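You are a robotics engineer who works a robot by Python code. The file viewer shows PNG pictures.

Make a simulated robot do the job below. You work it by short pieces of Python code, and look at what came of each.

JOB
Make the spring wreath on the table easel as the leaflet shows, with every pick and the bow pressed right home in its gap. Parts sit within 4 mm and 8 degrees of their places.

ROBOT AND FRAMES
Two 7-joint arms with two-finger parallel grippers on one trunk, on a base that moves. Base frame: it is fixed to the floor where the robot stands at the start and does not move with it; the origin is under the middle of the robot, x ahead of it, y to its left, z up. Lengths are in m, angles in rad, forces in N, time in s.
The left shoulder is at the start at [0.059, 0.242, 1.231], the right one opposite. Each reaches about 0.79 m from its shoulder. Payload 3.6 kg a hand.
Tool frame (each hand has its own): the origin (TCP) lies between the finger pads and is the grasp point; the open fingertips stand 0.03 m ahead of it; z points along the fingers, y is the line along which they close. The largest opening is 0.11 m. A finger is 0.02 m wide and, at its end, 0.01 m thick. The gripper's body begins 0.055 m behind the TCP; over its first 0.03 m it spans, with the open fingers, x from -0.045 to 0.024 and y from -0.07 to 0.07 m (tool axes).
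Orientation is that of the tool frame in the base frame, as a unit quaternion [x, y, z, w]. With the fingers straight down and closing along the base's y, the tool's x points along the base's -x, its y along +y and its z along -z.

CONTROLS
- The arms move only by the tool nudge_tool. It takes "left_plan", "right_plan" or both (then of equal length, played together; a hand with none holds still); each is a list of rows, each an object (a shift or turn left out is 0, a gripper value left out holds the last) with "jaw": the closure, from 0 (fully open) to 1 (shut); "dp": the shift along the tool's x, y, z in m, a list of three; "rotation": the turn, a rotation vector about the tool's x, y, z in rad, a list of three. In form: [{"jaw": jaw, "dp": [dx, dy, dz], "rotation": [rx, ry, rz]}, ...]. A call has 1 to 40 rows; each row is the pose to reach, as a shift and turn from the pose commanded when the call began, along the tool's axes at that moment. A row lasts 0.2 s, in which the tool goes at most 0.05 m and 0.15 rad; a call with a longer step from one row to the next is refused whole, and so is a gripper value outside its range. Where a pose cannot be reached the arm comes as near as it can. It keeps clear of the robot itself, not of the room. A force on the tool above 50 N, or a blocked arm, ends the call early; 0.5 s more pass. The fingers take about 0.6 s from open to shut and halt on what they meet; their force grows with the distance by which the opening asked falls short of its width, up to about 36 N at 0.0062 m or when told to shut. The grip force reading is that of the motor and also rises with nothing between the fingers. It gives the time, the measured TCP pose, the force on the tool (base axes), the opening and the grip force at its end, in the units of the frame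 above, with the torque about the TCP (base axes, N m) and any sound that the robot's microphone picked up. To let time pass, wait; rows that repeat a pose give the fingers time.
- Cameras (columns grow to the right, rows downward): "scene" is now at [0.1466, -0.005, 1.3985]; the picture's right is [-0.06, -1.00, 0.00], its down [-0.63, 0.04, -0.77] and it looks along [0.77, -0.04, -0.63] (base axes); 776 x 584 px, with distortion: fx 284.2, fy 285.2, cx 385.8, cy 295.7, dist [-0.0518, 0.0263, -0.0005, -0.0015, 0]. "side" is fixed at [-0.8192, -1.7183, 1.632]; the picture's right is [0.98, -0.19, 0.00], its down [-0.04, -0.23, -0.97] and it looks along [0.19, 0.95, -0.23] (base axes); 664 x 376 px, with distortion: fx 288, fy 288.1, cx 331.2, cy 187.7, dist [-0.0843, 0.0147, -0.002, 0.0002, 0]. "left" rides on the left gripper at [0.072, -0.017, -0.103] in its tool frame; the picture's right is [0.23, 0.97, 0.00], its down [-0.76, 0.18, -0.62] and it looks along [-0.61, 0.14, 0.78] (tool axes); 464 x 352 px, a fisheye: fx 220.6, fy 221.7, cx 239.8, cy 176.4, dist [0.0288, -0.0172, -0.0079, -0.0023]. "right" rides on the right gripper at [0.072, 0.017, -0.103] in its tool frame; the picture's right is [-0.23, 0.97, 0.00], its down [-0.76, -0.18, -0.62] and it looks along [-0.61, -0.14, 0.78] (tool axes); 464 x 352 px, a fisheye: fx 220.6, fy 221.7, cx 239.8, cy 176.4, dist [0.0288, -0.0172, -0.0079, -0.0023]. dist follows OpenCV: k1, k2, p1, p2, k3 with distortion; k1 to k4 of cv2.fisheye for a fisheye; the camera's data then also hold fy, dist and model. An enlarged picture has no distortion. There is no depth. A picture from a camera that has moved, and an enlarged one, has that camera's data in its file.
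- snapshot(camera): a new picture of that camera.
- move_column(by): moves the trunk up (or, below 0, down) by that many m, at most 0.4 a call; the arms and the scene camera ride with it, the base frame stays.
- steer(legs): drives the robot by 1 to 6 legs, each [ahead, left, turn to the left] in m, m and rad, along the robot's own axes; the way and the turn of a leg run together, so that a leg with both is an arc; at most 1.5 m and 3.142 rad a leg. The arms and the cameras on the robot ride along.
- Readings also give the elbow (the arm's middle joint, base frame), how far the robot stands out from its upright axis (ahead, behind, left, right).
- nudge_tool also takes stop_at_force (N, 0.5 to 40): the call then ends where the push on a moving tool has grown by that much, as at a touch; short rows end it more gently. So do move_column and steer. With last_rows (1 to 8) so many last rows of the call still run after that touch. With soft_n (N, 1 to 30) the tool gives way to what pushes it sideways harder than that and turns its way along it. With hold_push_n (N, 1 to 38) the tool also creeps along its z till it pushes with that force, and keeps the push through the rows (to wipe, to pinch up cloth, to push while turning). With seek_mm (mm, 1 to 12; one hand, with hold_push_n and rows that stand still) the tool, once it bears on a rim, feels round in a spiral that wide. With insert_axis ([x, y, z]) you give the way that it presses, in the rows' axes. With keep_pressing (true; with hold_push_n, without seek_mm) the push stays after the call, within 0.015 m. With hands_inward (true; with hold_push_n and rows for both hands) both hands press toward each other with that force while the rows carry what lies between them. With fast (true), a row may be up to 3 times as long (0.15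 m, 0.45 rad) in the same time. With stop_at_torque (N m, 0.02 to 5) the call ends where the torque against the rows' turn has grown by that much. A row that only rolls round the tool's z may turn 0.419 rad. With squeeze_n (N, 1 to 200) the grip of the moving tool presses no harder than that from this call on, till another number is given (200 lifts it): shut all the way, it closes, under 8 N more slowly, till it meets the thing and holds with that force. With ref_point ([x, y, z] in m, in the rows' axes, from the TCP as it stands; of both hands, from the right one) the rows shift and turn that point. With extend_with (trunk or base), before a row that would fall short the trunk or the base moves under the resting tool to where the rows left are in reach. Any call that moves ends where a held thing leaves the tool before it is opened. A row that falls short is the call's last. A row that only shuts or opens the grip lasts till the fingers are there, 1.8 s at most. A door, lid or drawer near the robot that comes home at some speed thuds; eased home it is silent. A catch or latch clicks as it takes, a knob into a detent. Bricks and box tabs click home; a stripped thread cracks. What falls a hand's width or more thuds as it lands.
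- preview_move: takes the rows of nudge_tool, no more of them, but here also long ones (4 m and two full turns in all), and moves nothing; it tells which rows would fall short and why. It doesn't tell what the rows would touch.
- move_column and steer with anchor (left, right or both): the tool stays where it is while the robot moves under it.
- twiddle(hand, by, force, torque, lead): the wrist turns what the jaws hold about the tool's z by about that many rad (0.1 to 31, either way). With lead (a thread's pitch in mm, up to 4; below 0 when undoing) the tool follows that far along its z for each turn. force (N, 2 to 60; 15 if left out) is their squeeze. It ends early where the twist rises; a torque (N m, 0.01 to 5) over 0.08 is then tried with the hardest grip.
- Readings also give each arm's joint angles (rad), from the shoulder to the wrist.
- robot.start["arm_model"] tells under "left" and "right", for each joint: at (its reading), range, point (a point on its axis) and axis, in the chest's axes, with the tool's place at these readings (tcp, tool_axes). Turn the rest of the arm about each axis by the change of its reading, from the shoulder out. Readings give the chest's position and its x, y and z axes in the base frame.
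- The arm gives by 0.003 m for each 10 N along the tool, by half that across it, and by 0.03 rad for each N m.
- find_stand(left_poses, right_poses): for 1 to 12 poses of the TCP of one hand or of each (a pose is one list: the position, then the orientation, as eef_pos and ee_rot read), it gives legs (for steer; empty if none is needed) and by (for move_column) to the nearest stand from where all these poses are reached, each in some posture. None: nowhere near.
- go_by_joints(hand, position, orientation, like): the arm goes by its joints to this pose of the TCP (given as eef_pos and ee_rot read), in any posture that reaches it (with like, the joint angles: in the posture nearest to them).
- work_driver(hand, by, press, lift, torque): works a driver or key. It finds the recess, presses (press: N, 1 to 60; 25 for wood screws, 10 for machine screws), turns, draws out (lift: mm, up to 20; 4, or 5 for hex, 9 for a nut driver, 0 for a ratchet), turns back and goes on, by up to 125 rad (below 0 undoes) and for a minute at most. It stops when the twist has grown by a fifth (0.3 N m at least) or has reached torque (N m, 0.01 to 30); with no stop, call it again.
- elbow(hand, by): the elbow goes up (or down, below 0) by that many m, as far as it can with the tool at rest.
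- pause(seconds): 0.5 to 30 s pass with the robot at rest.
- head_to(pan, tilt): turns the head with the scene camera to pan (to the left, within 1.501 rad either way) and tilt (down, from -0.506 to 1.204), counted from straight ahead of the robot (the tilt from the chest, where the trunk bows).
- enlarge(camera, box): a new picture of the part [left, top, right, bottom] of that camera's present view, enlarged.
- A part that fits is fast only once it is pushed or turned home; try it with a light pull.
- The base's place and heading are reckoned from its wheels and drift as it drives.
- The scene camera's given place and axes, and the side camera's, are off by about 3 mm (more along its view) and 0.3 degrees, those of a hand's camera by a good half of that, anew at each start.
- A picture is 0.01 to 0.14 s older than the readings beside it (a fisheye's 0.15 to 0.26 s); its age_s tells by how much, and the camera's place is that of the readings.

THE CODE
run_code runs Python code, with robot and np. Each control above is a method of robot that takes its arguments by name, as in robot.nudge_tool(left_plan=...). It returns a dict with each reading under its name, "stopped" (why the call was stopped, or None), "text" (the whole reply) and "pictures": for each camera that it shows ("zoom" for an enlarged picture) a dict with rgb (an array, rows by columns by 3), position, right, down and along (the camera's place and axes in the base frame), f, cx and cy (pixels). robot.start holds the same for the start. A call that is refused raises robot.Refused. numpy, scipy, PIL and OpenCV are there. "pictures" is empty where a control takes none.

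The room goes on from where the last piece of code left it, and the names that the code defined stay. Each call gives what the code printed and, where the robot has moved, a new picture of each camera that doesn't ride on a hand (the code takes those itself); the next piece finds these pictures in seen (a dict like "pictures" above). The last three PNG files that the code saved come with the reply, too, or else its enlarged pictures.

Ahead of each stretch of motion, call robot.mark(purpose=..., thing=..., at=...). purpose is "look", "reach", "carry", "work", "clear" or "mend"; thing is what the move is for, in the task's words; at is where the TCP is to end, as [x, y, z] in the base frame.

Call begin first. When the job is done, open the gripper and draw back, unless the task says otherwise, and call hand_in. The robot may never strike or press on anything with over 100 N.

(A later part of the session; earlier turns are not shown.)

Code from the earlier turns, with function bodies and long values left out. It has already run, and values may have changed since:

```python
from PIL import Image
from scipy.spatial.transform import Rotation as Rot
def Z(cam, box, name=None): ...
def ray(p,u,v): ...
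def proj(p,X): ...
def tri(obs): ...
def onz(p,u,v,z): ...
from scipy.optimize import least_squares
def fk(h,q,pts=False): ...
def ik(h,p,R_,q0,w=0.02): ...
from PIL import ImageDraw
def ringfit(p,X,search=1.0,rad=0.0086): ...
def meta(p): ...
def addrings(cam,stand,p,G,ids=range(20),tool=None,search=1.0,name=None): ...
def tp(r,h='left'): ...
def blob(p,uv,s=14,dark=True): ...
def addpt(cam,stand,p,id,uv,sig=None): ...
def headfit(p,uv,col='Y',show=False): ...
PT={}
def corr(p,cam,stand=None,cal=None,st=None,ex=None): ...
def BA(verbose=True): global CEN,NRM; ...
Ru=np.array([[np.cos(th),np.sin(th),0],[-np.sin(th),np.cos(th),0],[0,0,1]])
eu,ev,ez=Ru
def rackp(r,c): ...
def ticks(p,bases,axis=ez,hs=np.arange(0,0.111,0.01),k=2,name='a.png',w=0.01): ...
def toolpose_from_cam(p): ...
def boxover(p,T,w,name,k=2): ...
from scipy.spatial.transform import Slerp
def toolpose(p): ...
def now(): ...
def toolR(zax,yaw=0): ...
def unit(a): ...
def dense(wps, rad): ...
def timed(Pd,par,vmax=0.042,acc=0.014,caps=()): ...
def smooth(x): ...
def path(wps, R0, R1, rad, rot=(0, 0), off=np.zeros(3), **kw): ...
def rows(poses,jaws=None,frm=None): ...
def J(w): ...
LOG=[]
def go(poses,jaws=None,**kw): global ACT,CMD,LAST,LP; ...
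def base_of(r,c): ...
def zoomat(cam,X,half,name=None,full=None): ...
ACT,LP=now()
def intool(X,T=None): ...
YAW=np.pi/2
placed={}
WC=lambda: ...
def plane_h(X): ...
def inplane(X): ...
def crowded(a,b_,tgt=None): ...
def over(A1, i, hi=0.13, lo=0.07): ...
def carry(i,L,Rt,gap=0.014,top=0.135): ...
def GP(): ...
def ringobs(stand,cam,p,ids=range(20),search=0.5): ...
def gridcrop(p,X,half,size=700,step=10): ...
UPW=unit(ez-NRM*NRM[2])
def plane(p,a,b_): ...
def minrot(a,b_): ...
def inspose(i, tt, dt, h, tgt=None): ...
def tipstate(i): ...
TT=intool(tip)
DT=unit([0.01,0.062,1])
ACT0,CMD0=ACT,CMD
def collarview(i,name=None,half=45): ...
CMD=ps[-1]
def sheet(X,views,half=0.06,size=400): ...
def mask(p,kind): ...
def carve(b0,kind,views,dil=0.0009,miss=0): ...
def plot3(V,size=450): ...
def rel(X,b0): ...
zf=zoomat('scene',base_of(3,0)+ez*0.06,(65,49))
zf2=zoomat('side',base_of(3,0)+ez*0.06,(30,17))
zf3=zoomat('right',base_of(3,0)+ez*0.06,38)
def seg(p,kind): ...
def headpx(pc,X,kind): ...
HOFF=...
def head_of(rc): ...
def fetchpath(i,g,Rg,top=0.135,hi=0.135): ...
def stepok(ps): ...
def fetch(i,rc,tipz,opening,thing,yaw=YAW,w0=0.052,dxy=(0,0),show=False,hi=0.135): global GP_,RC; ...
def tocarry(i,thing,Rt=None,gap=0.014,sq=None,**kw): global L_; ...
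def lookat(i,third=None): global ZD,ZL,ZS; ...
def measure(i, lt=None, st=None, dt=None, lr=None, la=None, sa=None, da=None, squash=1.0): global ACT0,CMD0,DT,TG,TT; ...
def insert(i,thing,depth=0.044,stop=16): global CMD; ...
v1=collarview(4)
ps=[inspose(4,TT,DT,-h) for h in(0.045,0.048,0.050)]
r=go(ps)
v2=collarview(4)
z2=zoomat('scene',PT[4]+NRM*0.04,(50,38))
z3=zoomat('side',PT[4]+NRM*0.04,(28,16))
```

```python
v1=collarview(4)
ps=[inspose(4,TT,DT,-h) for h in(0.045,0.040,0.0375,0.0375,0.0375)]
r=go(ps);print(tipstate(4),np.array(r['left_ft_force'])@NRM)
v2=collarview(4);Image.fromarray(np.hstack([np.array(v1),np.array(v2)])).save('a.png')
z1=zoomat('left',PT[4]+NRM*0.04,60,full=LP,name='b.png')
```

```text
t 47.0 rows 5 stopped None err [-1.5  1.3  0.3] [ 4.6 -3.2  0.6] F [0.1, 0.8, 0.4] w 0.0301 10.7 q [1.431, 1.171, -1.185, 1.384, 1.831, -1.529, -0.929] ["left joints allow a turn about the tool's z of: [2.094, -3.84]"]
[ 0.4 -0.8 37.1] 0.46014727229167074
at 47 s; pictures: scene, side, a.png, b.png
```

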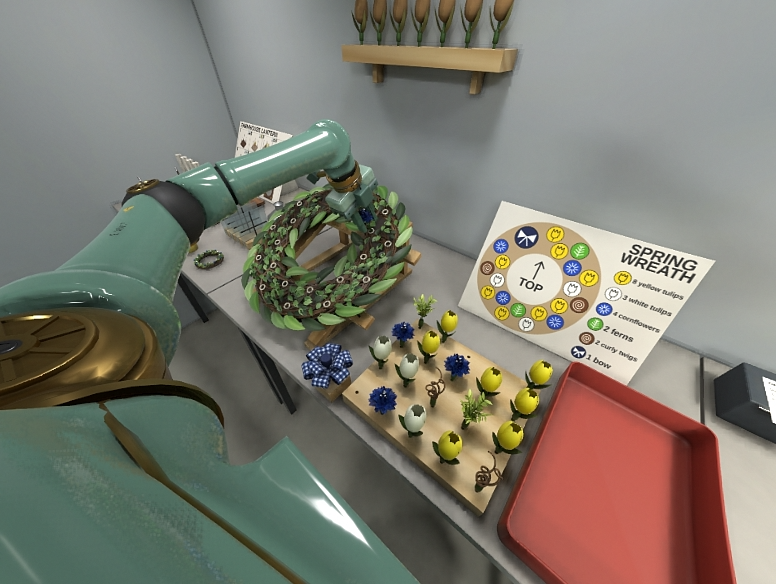

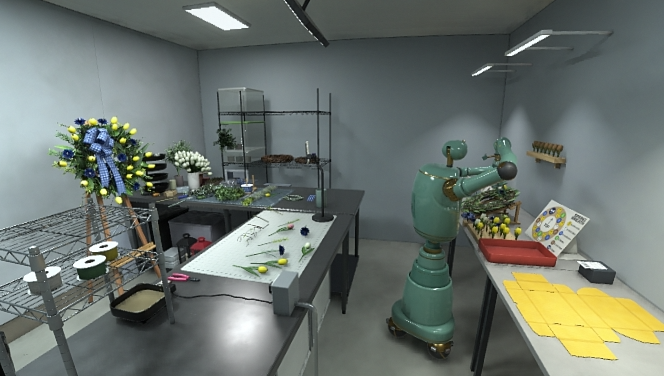

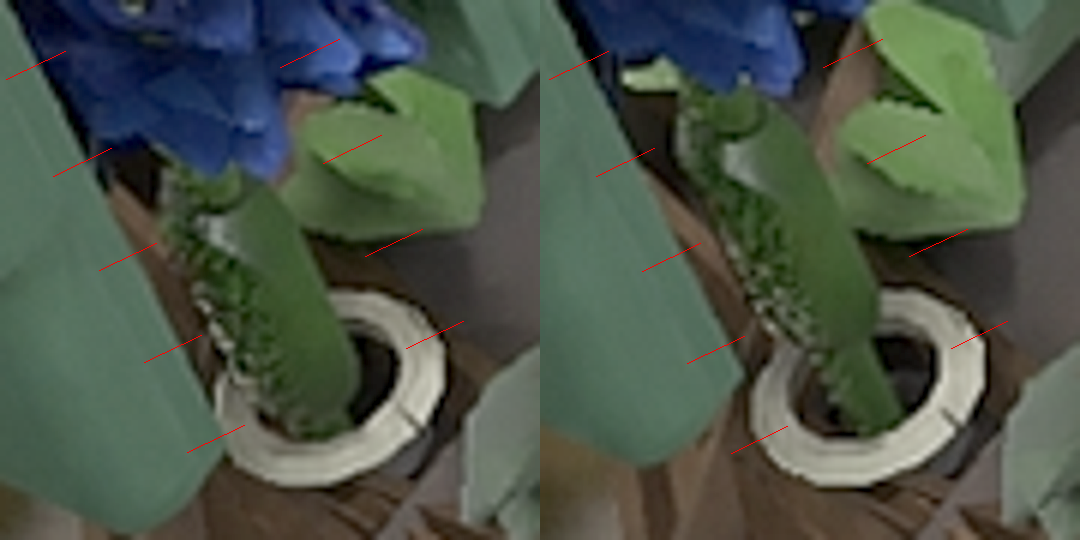

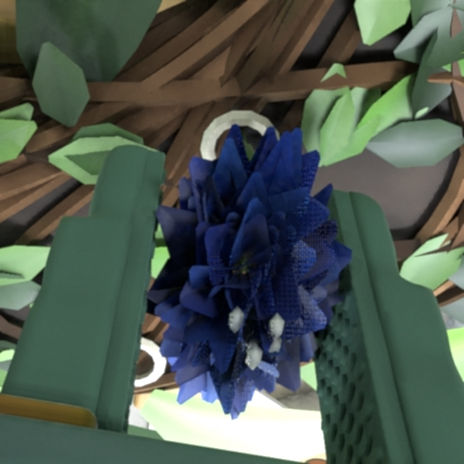

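```python
robot.mark(purpose='mend',thing='cornflower',at=[float(x) for x in inspose(4,TT,DT,-0.040)[0]])
v1=collarview(4)
r=go([CMD]*4,[1.0]*4,squeeze_n=25);print(tipstate(4),np.array(r['left_ft_force'])@NRM,r['left_torque'])
v2=collarview(4);Image.fromarray(np.hstack([np.array(v1),np.array(v2)])).save('a.png')
z1=zoomat('left',PT[4]+NRM*0.04,60,full=LP,name='b.png')
z3=zoomat('side',PT[4]+NRM*0.04,(28,16));ticks(corr(z3,'side'),[PT[4]],axis=NRM,hs=np.arange(0,0.071,0.01),name='c.png',k=2);
```

```text
t 47.9 rows 4 stopped None err [-0.9  0.5  1.5] [-1.5 -2.3  0. ] F [1.6, -0.8, 0.9] w 0.0277 20.3 q [1.433, 1.169, -1.183, 1.375, 1.836, -1.531, -0.932] ["left joints allow a turn about the tool's z of: [2.094, -3.84]"]
[-1.   0.  36.2] 0.09646946862101011 [-0.08, -0.17, 0.0]
at 48 s; pictures: scene, side, a.png, b.png, c.png
```

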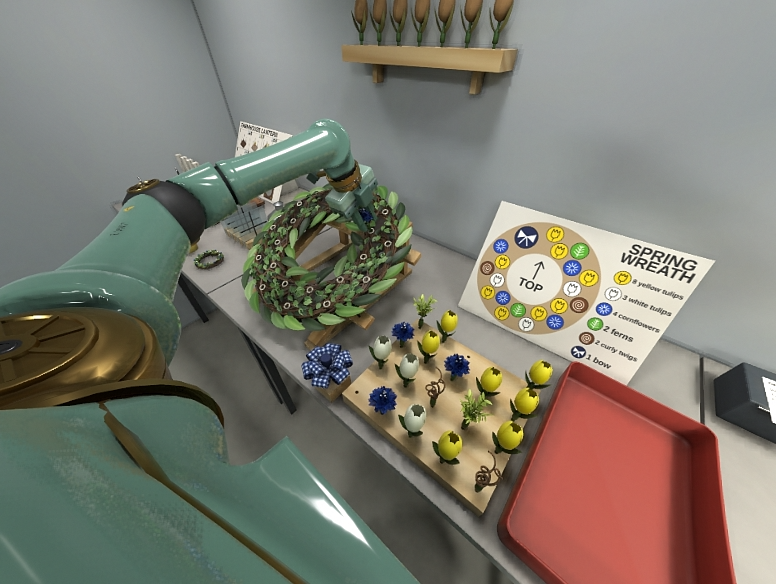

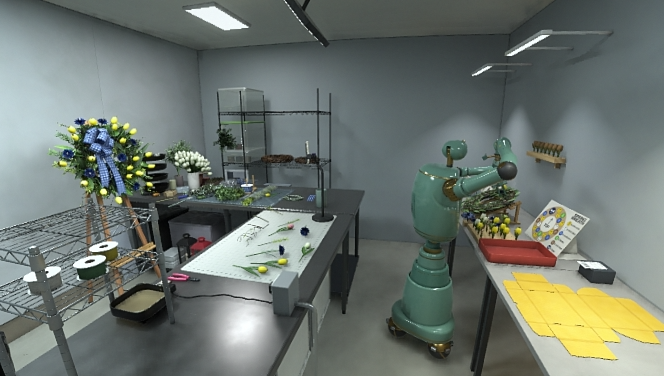

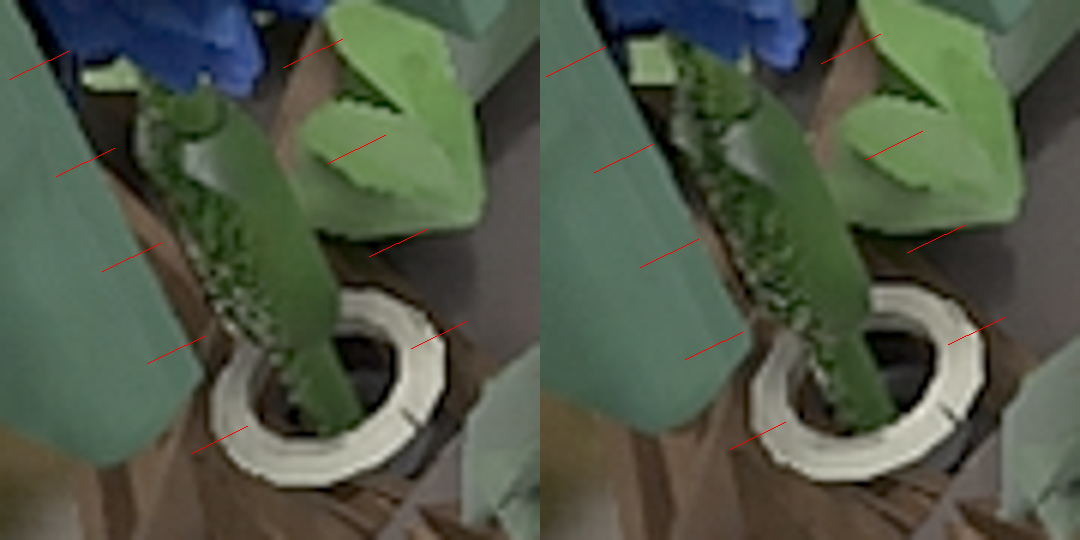

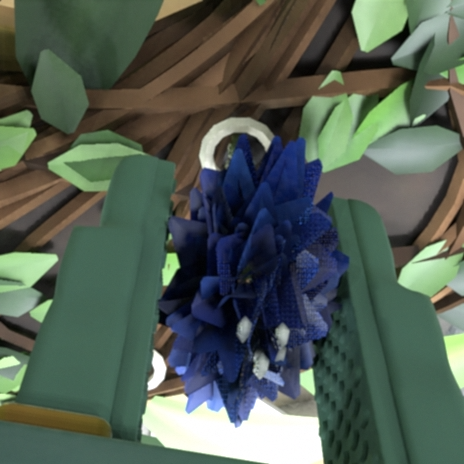

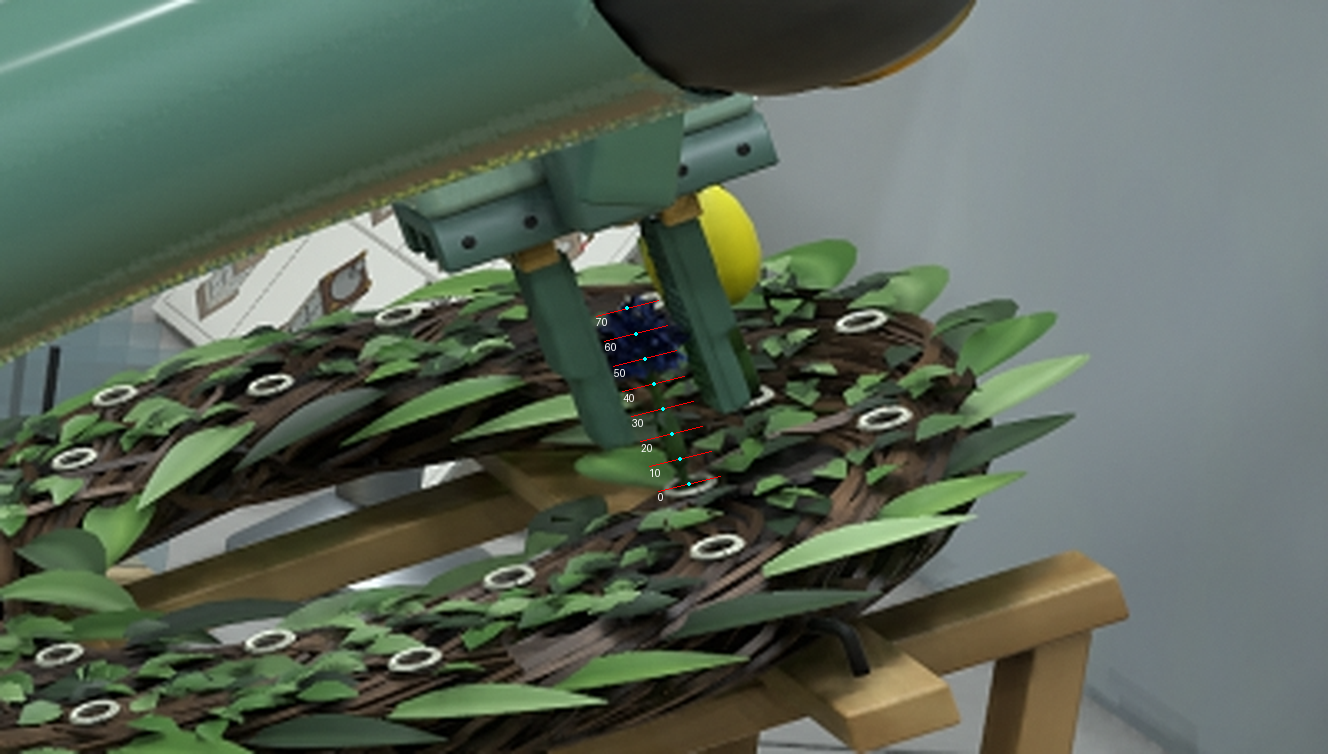

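```python
def FT(r):
    R_=toolR(-NRM,YAW);return np.round(R_.T@np.array(r['left_ft_force']),1),np.round(R_.T@np.array(r['left_torque']),2)
ims=[np.array(collarview(4))]
for k,h in enumerate((0.0405,0.0435,0.0465,0.0495,0.0525)):
    p_=inspose(4,TT,DT,-h,tgt=PT[4]+UPW*0.0018)
    r=go([p_,p_]);print('  ',h,tipstate(4),FT(r));ims.append(np.array(collarview(4)))
    if 'heard' in r['text'] or -FT(r)[0][2]>10: break
Image.fromarray(np.hstack(ims)).resize((360*len(ims),360)).save('a.png')
z1=zoomat('left',PT[4]+NRM*0.04,60,full=LP,name='b.png')
```

```text
t 48.8 rows 2 stopped None err [-0.3  0.6 -0.4] [-0.6  0.6 -0.4] F [0.9, 0.4, -0.2] w 0.0268 19.8 q [1.429, 1.159, -1.185, 1.36, 1.834, -1.529, -0.939] ["left joints allow a turn about the tool's z of: [2.094, -4.014]"]
   0.0405 [-0.8  1.4 41.2] (array([0.7, 0.5, 0.5]), array([-0.03, -0.  ,  0.01]))
t 49.4 rows 2 stopped None err [-1.   0.2  0.3] [-0.5 -1.   1.4] F [0.5, -0.7, 1.7] w 0.0268 19.3 q [1.424, 1.157, -1.185, 1.356, 1.829, -1.52, -0.944] ["left joints allow a turn about the tool's z of: [2.094, -4.014]"]
   0.0435 [-1.2  1.2 43.3] (array([-0.4,  1.4, -1.3]), array([-0.09,  0.02,  0.03]))
t 49.9 rows 2 stopped None err [-2.1  1.1  2.4] [ 2.8 -1.9  0.9] F [-0.6, 0.9, 3.3] w 0.0267 19.6 q [1.422, 1.152, -1.185, 1.353, 1.824, -1.518, -0.942] ["left joints allow a turn about the tool's z of: [2.094, -4.014]"]
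   0.0465 [ 0.   1.1 43.9] (array([ 0.6,  0.5, -3.4]), array([-0.04,  0.08,  0.02]))
t 50.4 rows 2 stopped None err [-3.1  1.   4.8] [ 3.7 -3.6  0.7] F [-3.3, 2.0, 9.3] w 0.0268 19.0 q [1.421, 1.148, -1.185, 1.347, 1.82, -1.515, -0.948] ["left joints allow a turn about the tool's z of: [2.094, -4.014]"]
   0.0495 [-0.   1.3 44.3] (array([  0.5,   0.3, -10.1]), array([ 0.03,  0.07, -0.  ]))
at 50 s; pictures: scene, side, a.png, b.png
```

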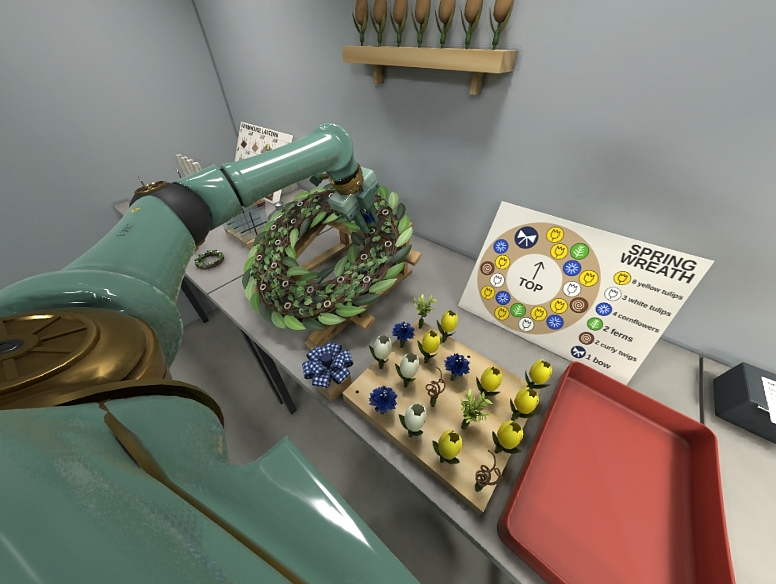

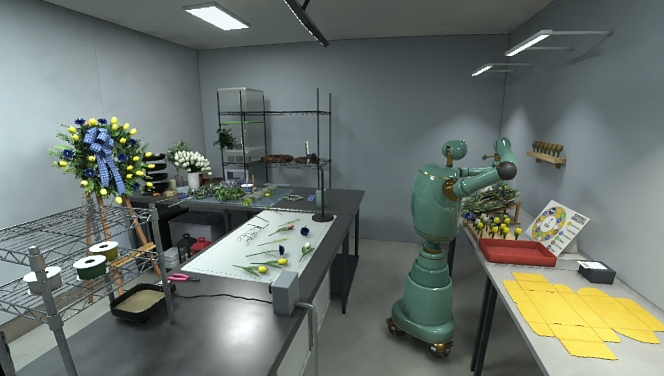

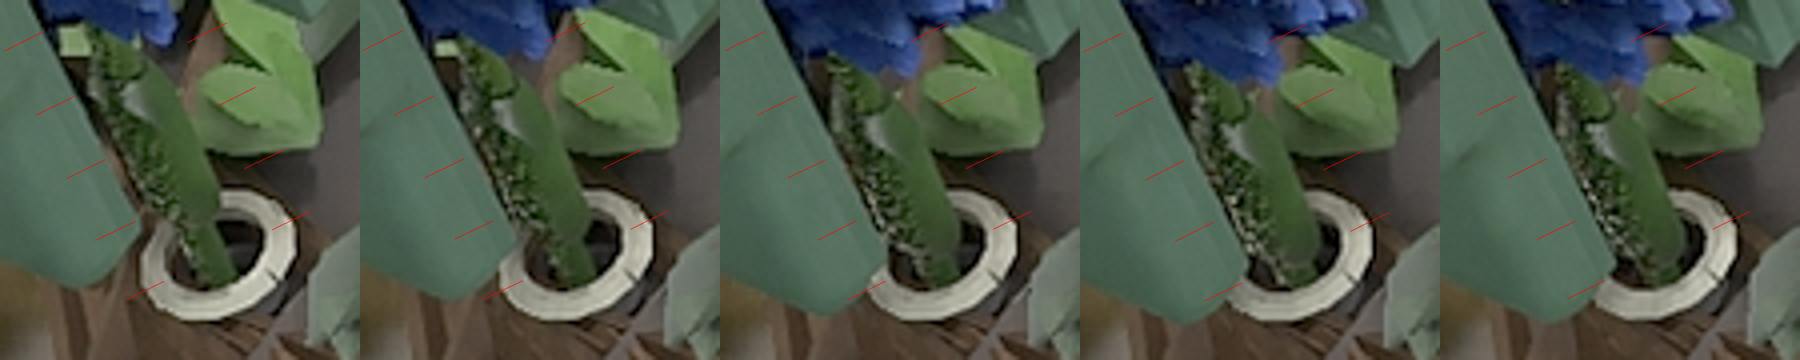

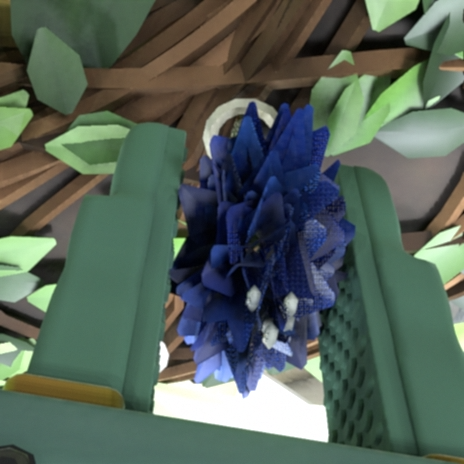

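```python
ims=[np.array(collarview(4))]
for k,h in enumerate((0.052,0.0545)):
    p_=inspose(4,TT,DT,-h,tgt=PT[4]+UPW*0.0018)
    r=go([p_,p_]);print('  ',h,tipstate(4),FT(r));ims.append(np.array(collarview(4)))
    if 'heard' in r['text'] or -FT(r)[0][2]>17: break
Image.fromarray(np.hstack(ims)).save('a.png')
```

```text
t 50.9 rows 2 stopped None err [-5.1 -0.   6.9] [ 4.1 -3.2  1.1] F [-4.0, 2.7, 11.2] w 0.0267 19.0 q [1.419, 1.15, -1.183, 1.347, 1.819, -1.511, -0.948] ["left joints allow a turn about the tool's z of: [2.094, -4.014]"]
   0.052 [-1.   0.3 44.1] (array([  0.8,   0.2, -12.2]), array([0.01, 0.08, 0.  ]))
t 51.9 rows 2 stopped None err [-4.7  0.6  9.7] [ 2.4 -2.5  4.4] F [-4.9, 3.3, 15.3] w 0.026 19.9 q [1.419, 1.145, -1.183, 1.34, 1.819, -1.513, -0.948] ["left joints allow a turn about the tool's z of: [1.92, -4.014]"]
   0.0545 [-0.4  1.8 44.2] (array([  1. ,   0.9, -16.3]), array([ 0.03,  0.12, -0.  ]))
at 52 s; pictures: scene, side, a.png
```

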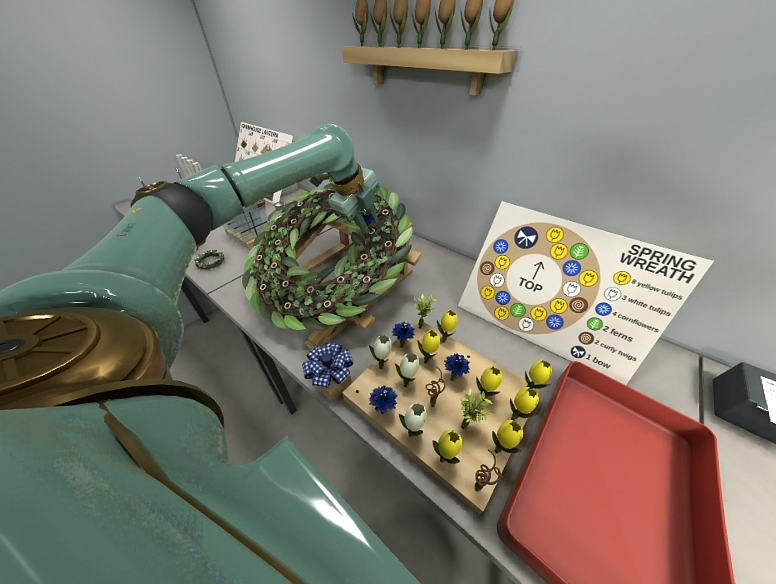

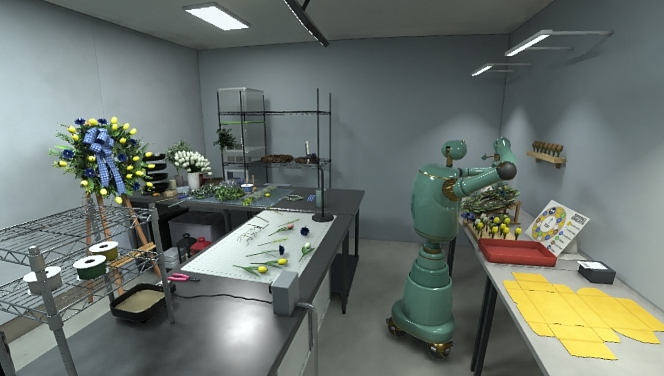

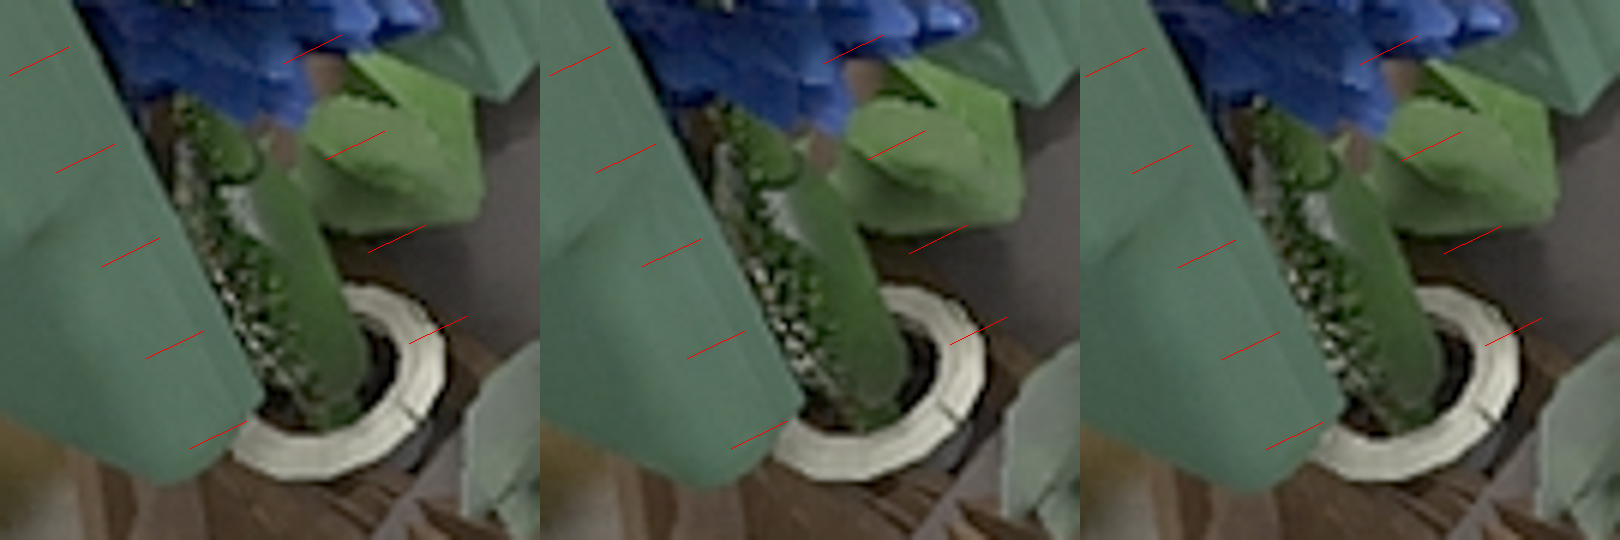

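```python
ps=[inspose(4,TT,DT,-h,tgt=PT[4]+UPW*0.0018) for h in(0.048,0.038,0.025,0.012,0.003,0.0)]
r=go(ps);L_=TT[2]-0.010;lookat(4)
```

```text
t 53.4 rows 6 stopped None err [-0.5 -0.3  1.2] [-2.4  4.1  2.6] F [-0.6, -0.3, -0.2] w 0.026 20.5 q [1.489, 1.203, -1.159, 1.428, 1.902, -1.649, -0.867] ["left joints allow a turn about the tool's z of: [2.094, -3.84]"]
expected tip [[232.1393 248.4713]] [[410.6454 343.2596]] [[341.9033 219.0741]] ring [[212.6897 196.9388]] [[406.6288 364.1504]] [[339.4986 230.5543]]
at 53 s; pictures: scene, side, a.png
```

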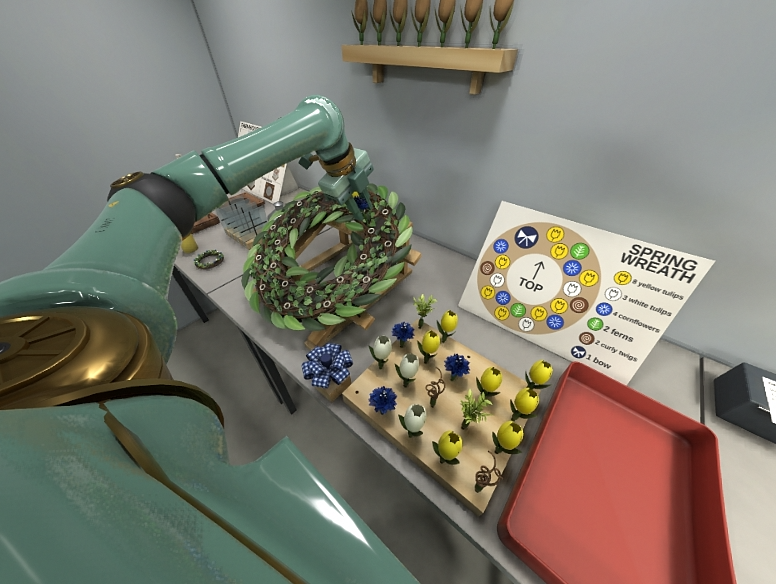

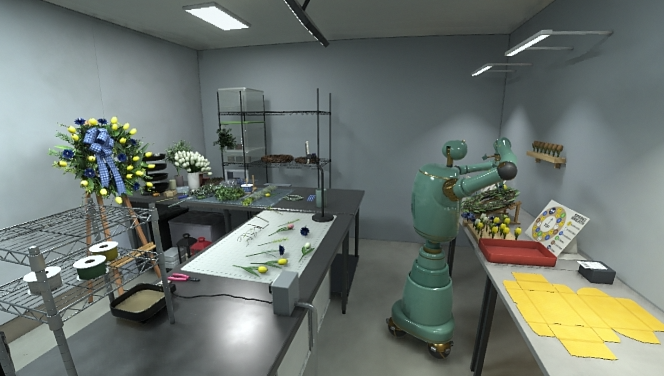

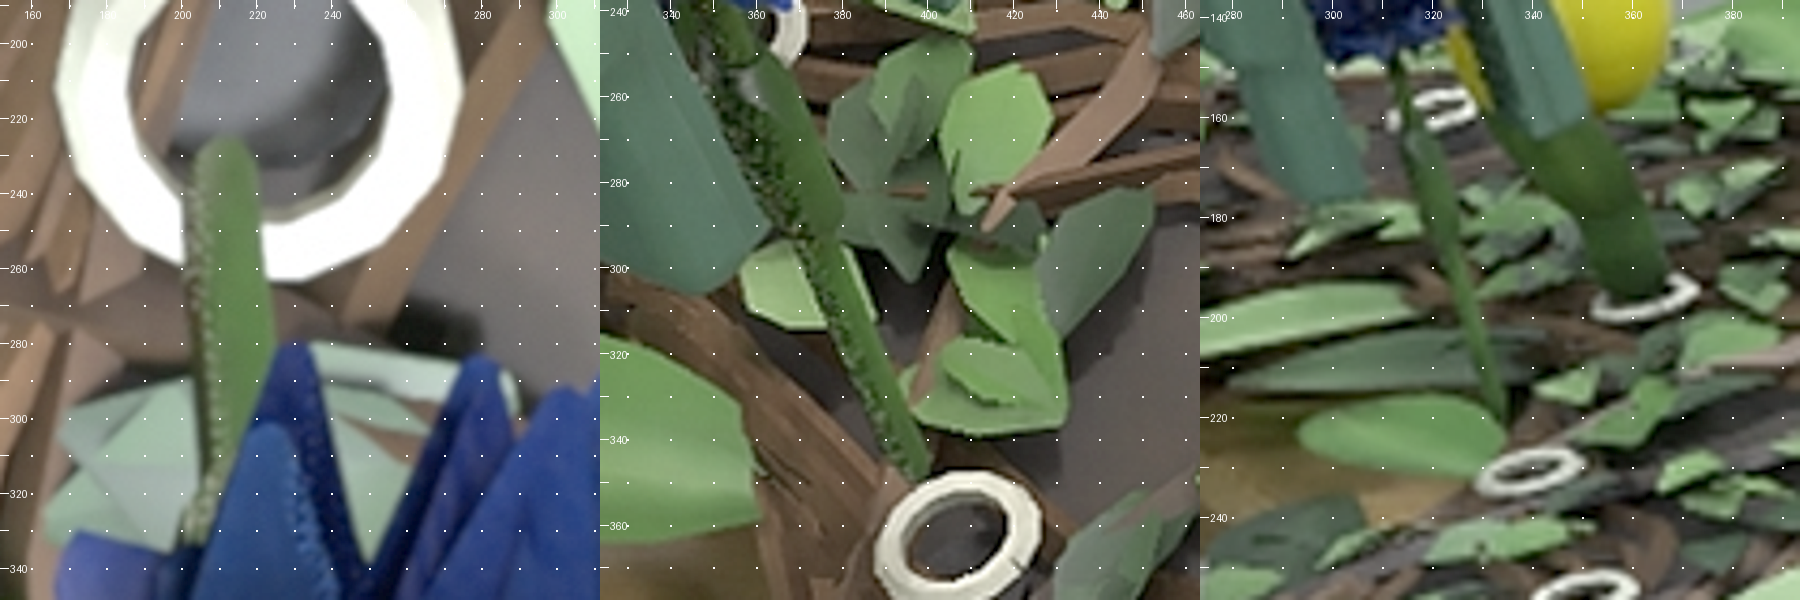

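```python
measure(4,lt=(211,233),st=(398.5,347),dt=(333.5,221),la=(213,290),sa=(362,262),da=(315,163),squash=1.1)
ps=[inspose(4,TT,DT,h) for h in(0.006,0.002,-0.003,-0.008,-0.013,-0.017)]
r=go(ps,stop_at_force=6);print('  ',tipstate(4),FT(r));ims=[]
if r['stopped'] is None:
  for k,h in enumerate((0.021,0.025,0.028,0.031,0.034,0.037,0.040,0.043)):
    p_=inspose(4,TT,DT,-h)
    r=go([p_]);print('  ',h,tipstate(4),FT(r));ims.append(np.array(collarview(4)))
    if 'heard' in r['text'] or -FT(r)[0][2]>12: break
  Image.fromarray(np.hstack(ims)).resize((300*len(ims),300)).save('a.png')
```

```text
tip [ 2.4 -4.2 86.1] lean [-0.    -0.023] L 87.3 res [-0.5 -0.  -0.2 -0.6 -1.   0.9  1.2 -0.2 -0.9  2.  -2.2  2.3]
tip to ring [ -1.   -0.5 -12.1]
t 55.1 rows 6 stopped None err [ 0.8  0.4 -0.5] [-0.8  2.6  0.9] F [-0.4, 0.5, 0.3] w 0.026 20.9 q [1.426, 1.187, -1.166, 1.424, 1.806, -1.536, -0.894] ["left joints allow a turn about the tool's z of: [2.094, -3.84]"]
   [ 0.8  0.6 19.1] (array([ 0.3, -0.4, -0.5]), array([-0.01, -0.02, -0.02]))
t 55.6 rows 1 stopped None err [0.1 1.1 1.6] [-0.   2.7  0.6] F [-0.2, -0.1, 0.9] w 0.0265 20.1 q [1.421, 1.18, -1.166, 1.415, 1.799, -1.527, -0.899] ["left joints allow a turn about the tool's z of: [2.094, -3.84]"]
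   0.021 [ 1.5  0.8 20.9] (array([-0.2,  0.2, -0.9]), array([-0.01, -0.01,  0.01]))
t 56.2 rows 1 stopped None err [-1.3  0.6  1.1] [-0.3 -0.8  0.9] F [0.5, -0.9, 1.1] w 0.0265 20.5 q [1.41, 1.18, -1.166, 1.414, 1.789, -1.51, -0.906] ["left joints allow a turn about the tool's z of: [2.094, -3.84]"]
   0.025 [ 1.1 -0.4 24.8] (array([-0.6,  1.2, -0.7]), array([-0.15,  0.05, -0.  ]))
t 56.8 rows 1 stopped None err [-1.1  0.3  1.6] [ 0.6 -1.2  2.4] F [1.2, -0.3, 1.9] w 0.0265 20.4 q [1.407, 1.176, -1.166, 1.408, 1.785, -1.503, -0.911] ["left joints allow a turn about the tool's z of: [2.094, -3.84]"]
   0.028 [ 0.8  0.  27.4] (array([ 0.2,  1.9, -1.2]), array([-0.15,  0.03,  0.  ]))
t 57.5 rows 1 stopped None err [-1.2  0.3  2.3] [-0.5 -1.6  1.4] F [1.5, -0.2, 1.4] w 0.0265 20.7 q [1.401, 1.173, -1.168, 1.403, 1.78, -1.496, -0.915] ["left joints allow a turn about the tool's z of: [2.094, -3.84]"]
   0.031 [ 0.7  0.2 29.7] (array([ 0.4,  1.9, -0.7]), array([-0.17,  0.03, -0.01]))
t 58.6 rows 1 stopped None err [-0.1  0.3  0.5] [ 2.4 -0.7  1.6] F [0.8, -0.1, 0.3] w 0.0373 26.6 q [1.395, 1.168, -1.168, 1.396, 1.772, -1.487, -0.92] ["left joints allow a turn about the tool's z of: [2.094, -3.84]"]
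   0.034 [ 0.9  0.5 34.8] (array([0.2, 0.8, 0. ]), array([-0.08, -0.06,  0.02]))
t 59.5 rows 1 stopped None err [0.8 1.3 2. ] [ 7.9 -6.4 -3.4] F [5.3, -0.2, 2.4] w 0.0393 23.7 q [1.391, 1.162, -1.166, 1.389, 1.761, -1.477, -0.932] ["left joints allow a turn about the tool's z of: [2.094, -3.84]"]
   0.037 [ 2.2  2.4 36.8] (array([ 2. ,  5.5, -0.2]), array([-0.16,  0.08,  0.  ]))
t 60.0 rows 1 stopped None err [0.2 1.1 2.1] [  4.3 -11.9  -0.7] F [6.3, -1.5, 3.0] w 0.0394 24.2 q [1.384, 1.162, -1.164, 1.386, 1.758, -1.463, -0.935] ["left joints allow a turn about the tool's z of: [2.094, -3.84]"]
   0.04 [ 1.8  2.4 39.5] (array([ 1.2,  7. , -0.2]), array([-0.28,  0.14, -0.04]))
t 61.0 rows 1 stopped None err [1.5 1.5 0.1] [ 4.5 -6.4  0.4] F [6.3, -0.5, 1.9] w 0.0403 23.9 q [1.381, 1.154, -1.166, 1.379, 1.751, -1.459, -0.935] ["left joints allow a turn about the tool's z of: [2.094, -3.84]"]
   0.043 [ 2.2  2.3 44.8] (array([2.1, 6.2, 0.7]), array([-0.25,  0.11,  0.  ]))
at 61 s; pictures: scene, side
```

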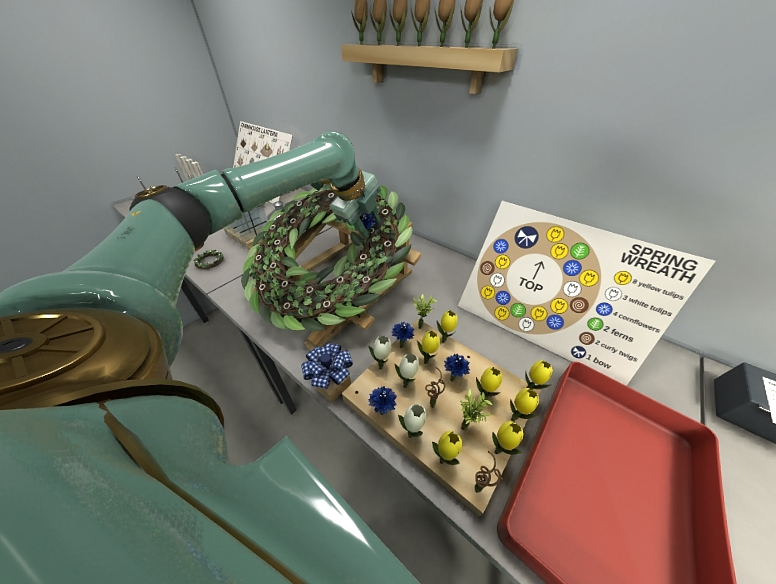

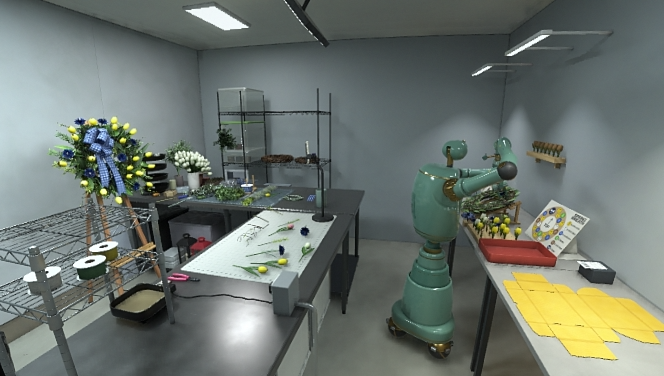

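```python
Image.fromarray(np.vstack([np.hstack(ims[:4]),np.hstack(ims[4:8])])).resize((1600,800)).save('steps.png')
z1=zoomat('left',PT[4]+NRM*0.04,60,name='b.png')
z3=zoomat('side',PT[4]+NRM*0.04,(28,16));ticks(corr(z3,'side'),[PT[4]],axis=NRM,hs=np.arange(0,0.071,0.01),name='c.png',k=2);
```

```text
at 61 s; pictures: steps.png, b.png, c.png
```

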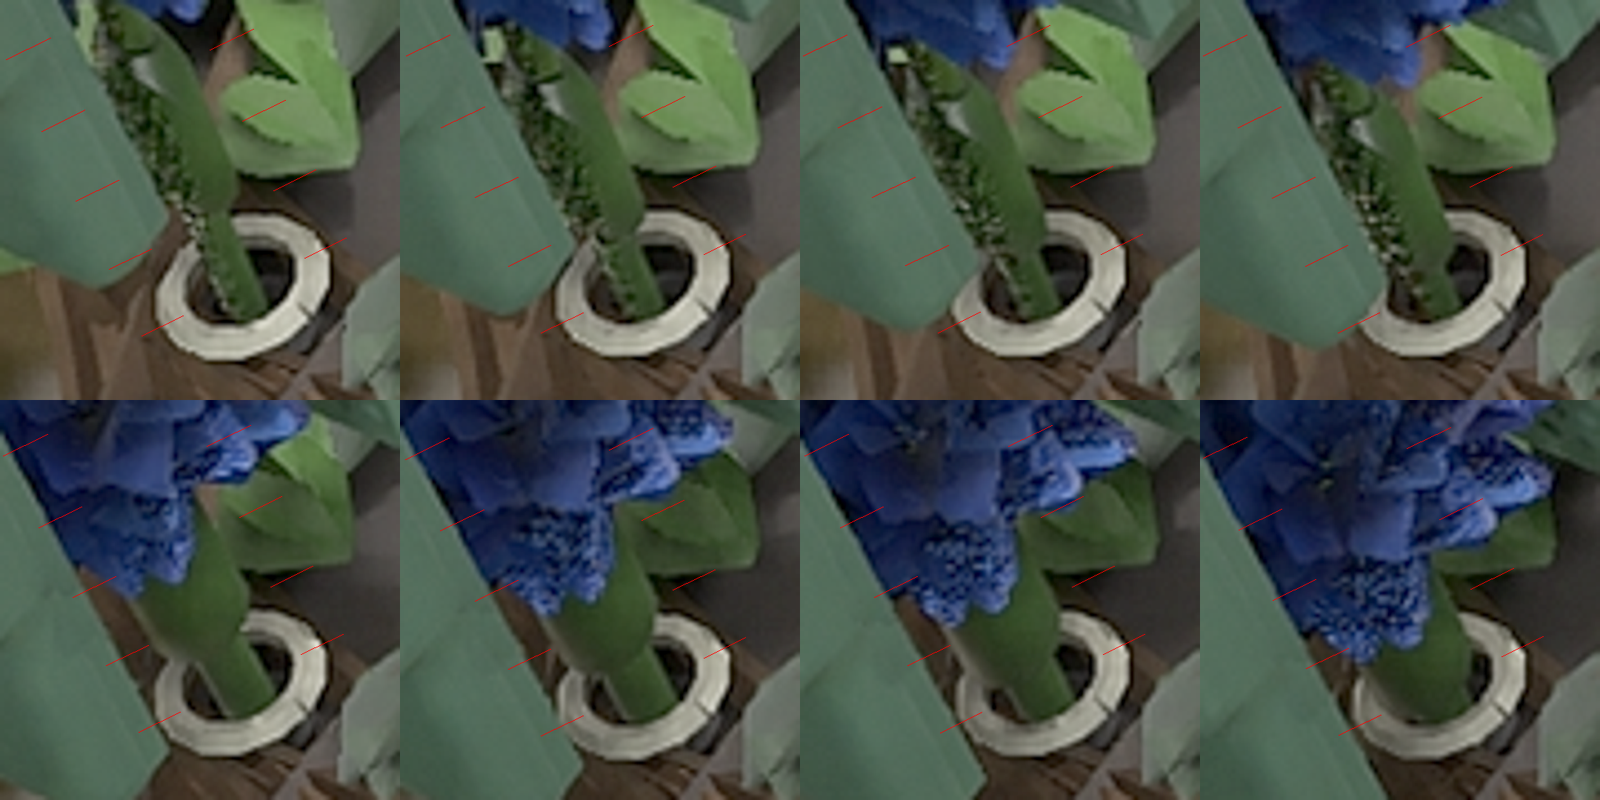

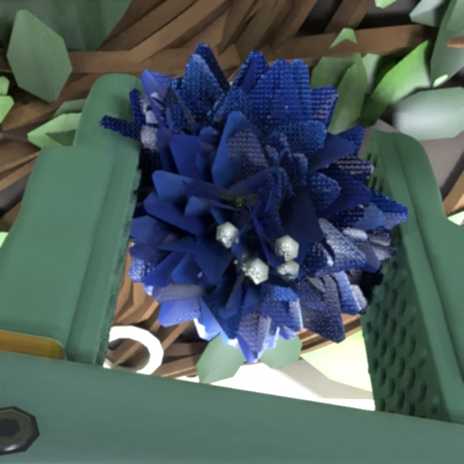

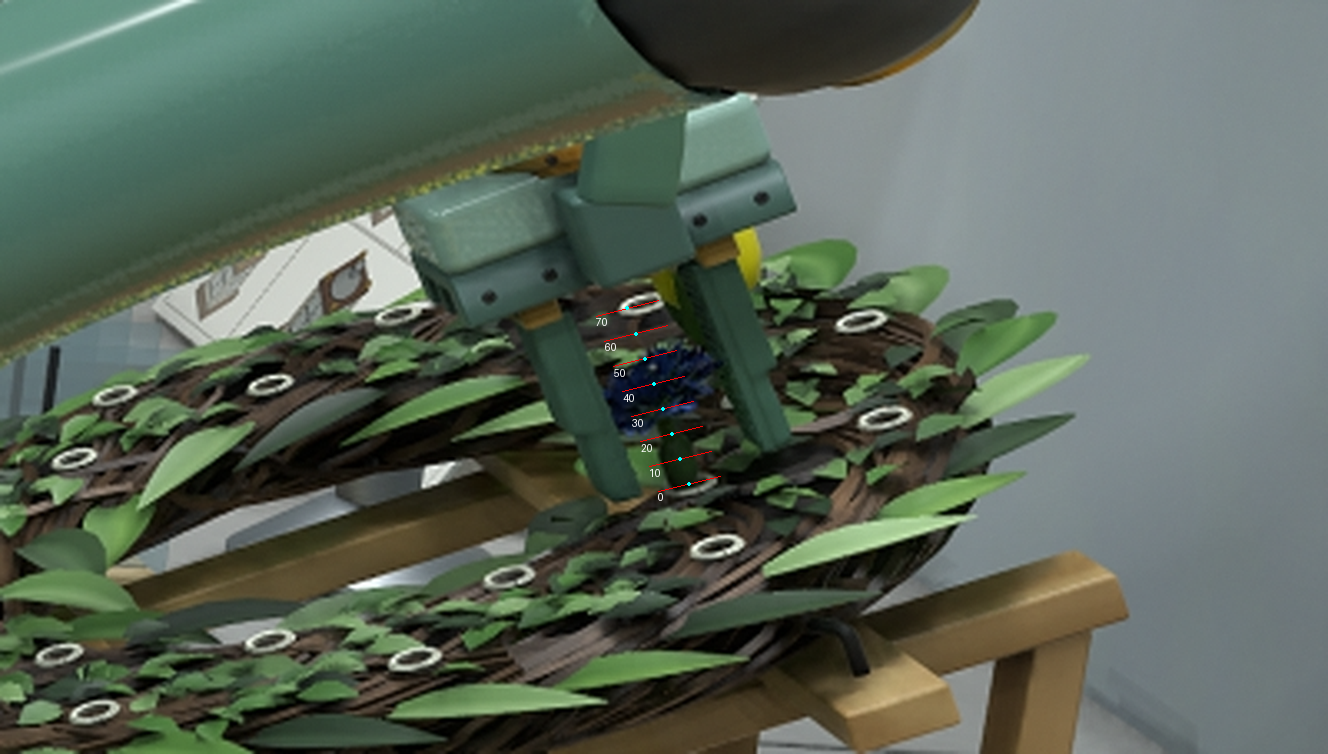

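```python
r=go([CMD]*5,[J(0.046),J(0.052),J(0.058),J(0.060),J(0.060)]);print(tipstate(4),FT(r))
collarview(4,'col.png')
z1=zoomat('left',PT[4]+NRM*0.04,60,name='b.png')
z3=zoomat('side',PT[4]+NRM*0.04,(28,16));ticks(corr(z3,'side'),[PT[4]],axis=NRM,hs=np.arange(0,0.071,0.01),name='c.png',k=2);
```

```text
t 63.5 rows 5 stopped None err [-0.4  1.1  1.5] [ 3.4 -6.4  1.3] F [-0.1, 0.3, -0.2] w 0.0603 0.0 q [1.381, 1.154, -1.164, 1.377, 1.754, -1.464, -0.935] ["left joints allow a turn about the tool's z of: [2.094, -3.84]", 'heard: snap']
[ 1.8  1.1 42.8] (array([ 0.2, -0.3,  0.1]), array([-0.01, -0.02,  0.03]))
at 64 s; pictures: scene, side, col.png, b.png, c.png
```

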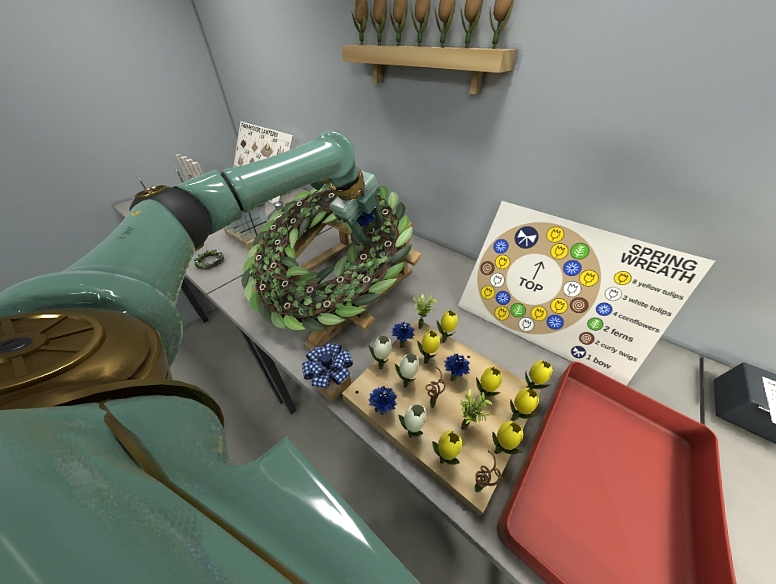

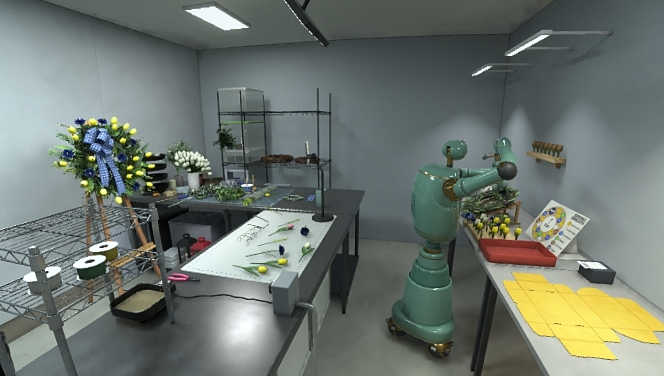

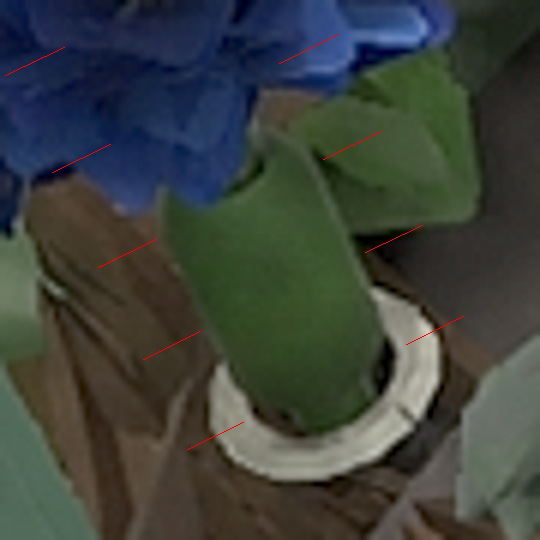

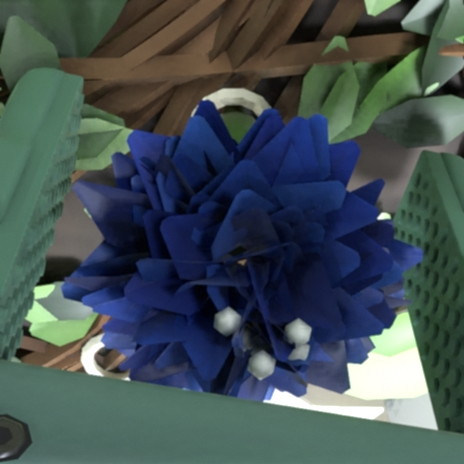

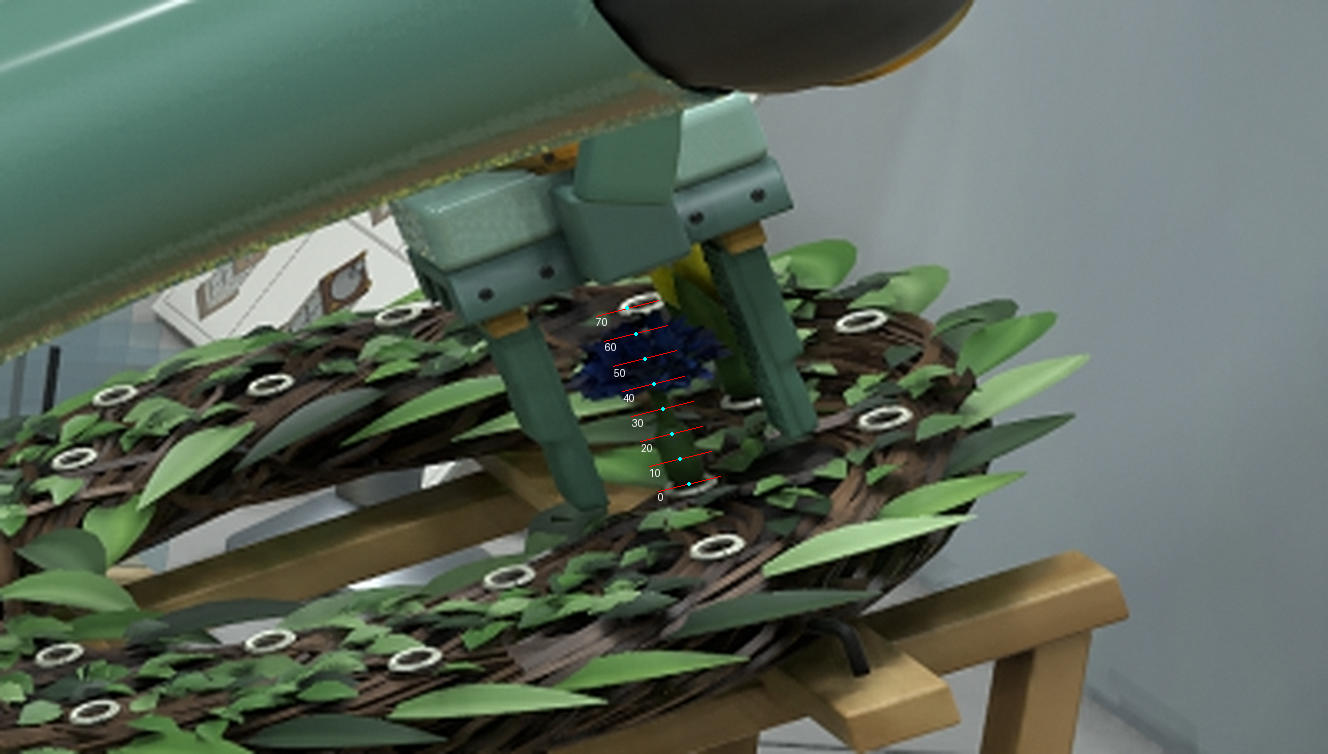

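```python
placed[4]='C'
FT_=np.array([[-4.9,23.2,93.9],[28.8,19,82.9],[32.7,-1.9,91.2],[22.9,-23.4,90.9],[11.1,-34.3,84.2],[-29.8,-4.2,82.3]])*1e-3
def marks(pc,X,pts,half,size=500):
    im,(u0,v0,k)=gridcrop(pc,X,half,size=size,step=1000);dr=ImageDraw.Draw(im)
    for a in (proj(pc,pts)-[u0,v0]+.5)*k: dr.ellipse([a[0]-5,a[1]-5,a[0]+5,a[1]+5],outline='red')
    return np.array(im)
b0=base_of(3,0);pts=b0+FT_@Ru
Image.fromarray(np.hstack([marks(corr(zf,'scene'),b0+ez*0.07,pts,130),marks(corr(zf2,'side'),b0+ez*0.07,pts,65),marks(corr(zf3,'right'),b0+ez*0.07,pts,65)])).save('m.png')
HOFF['F']=(0.0015,-0.003,0.086)
```

```text
at 64 s; pictures: m.png
```

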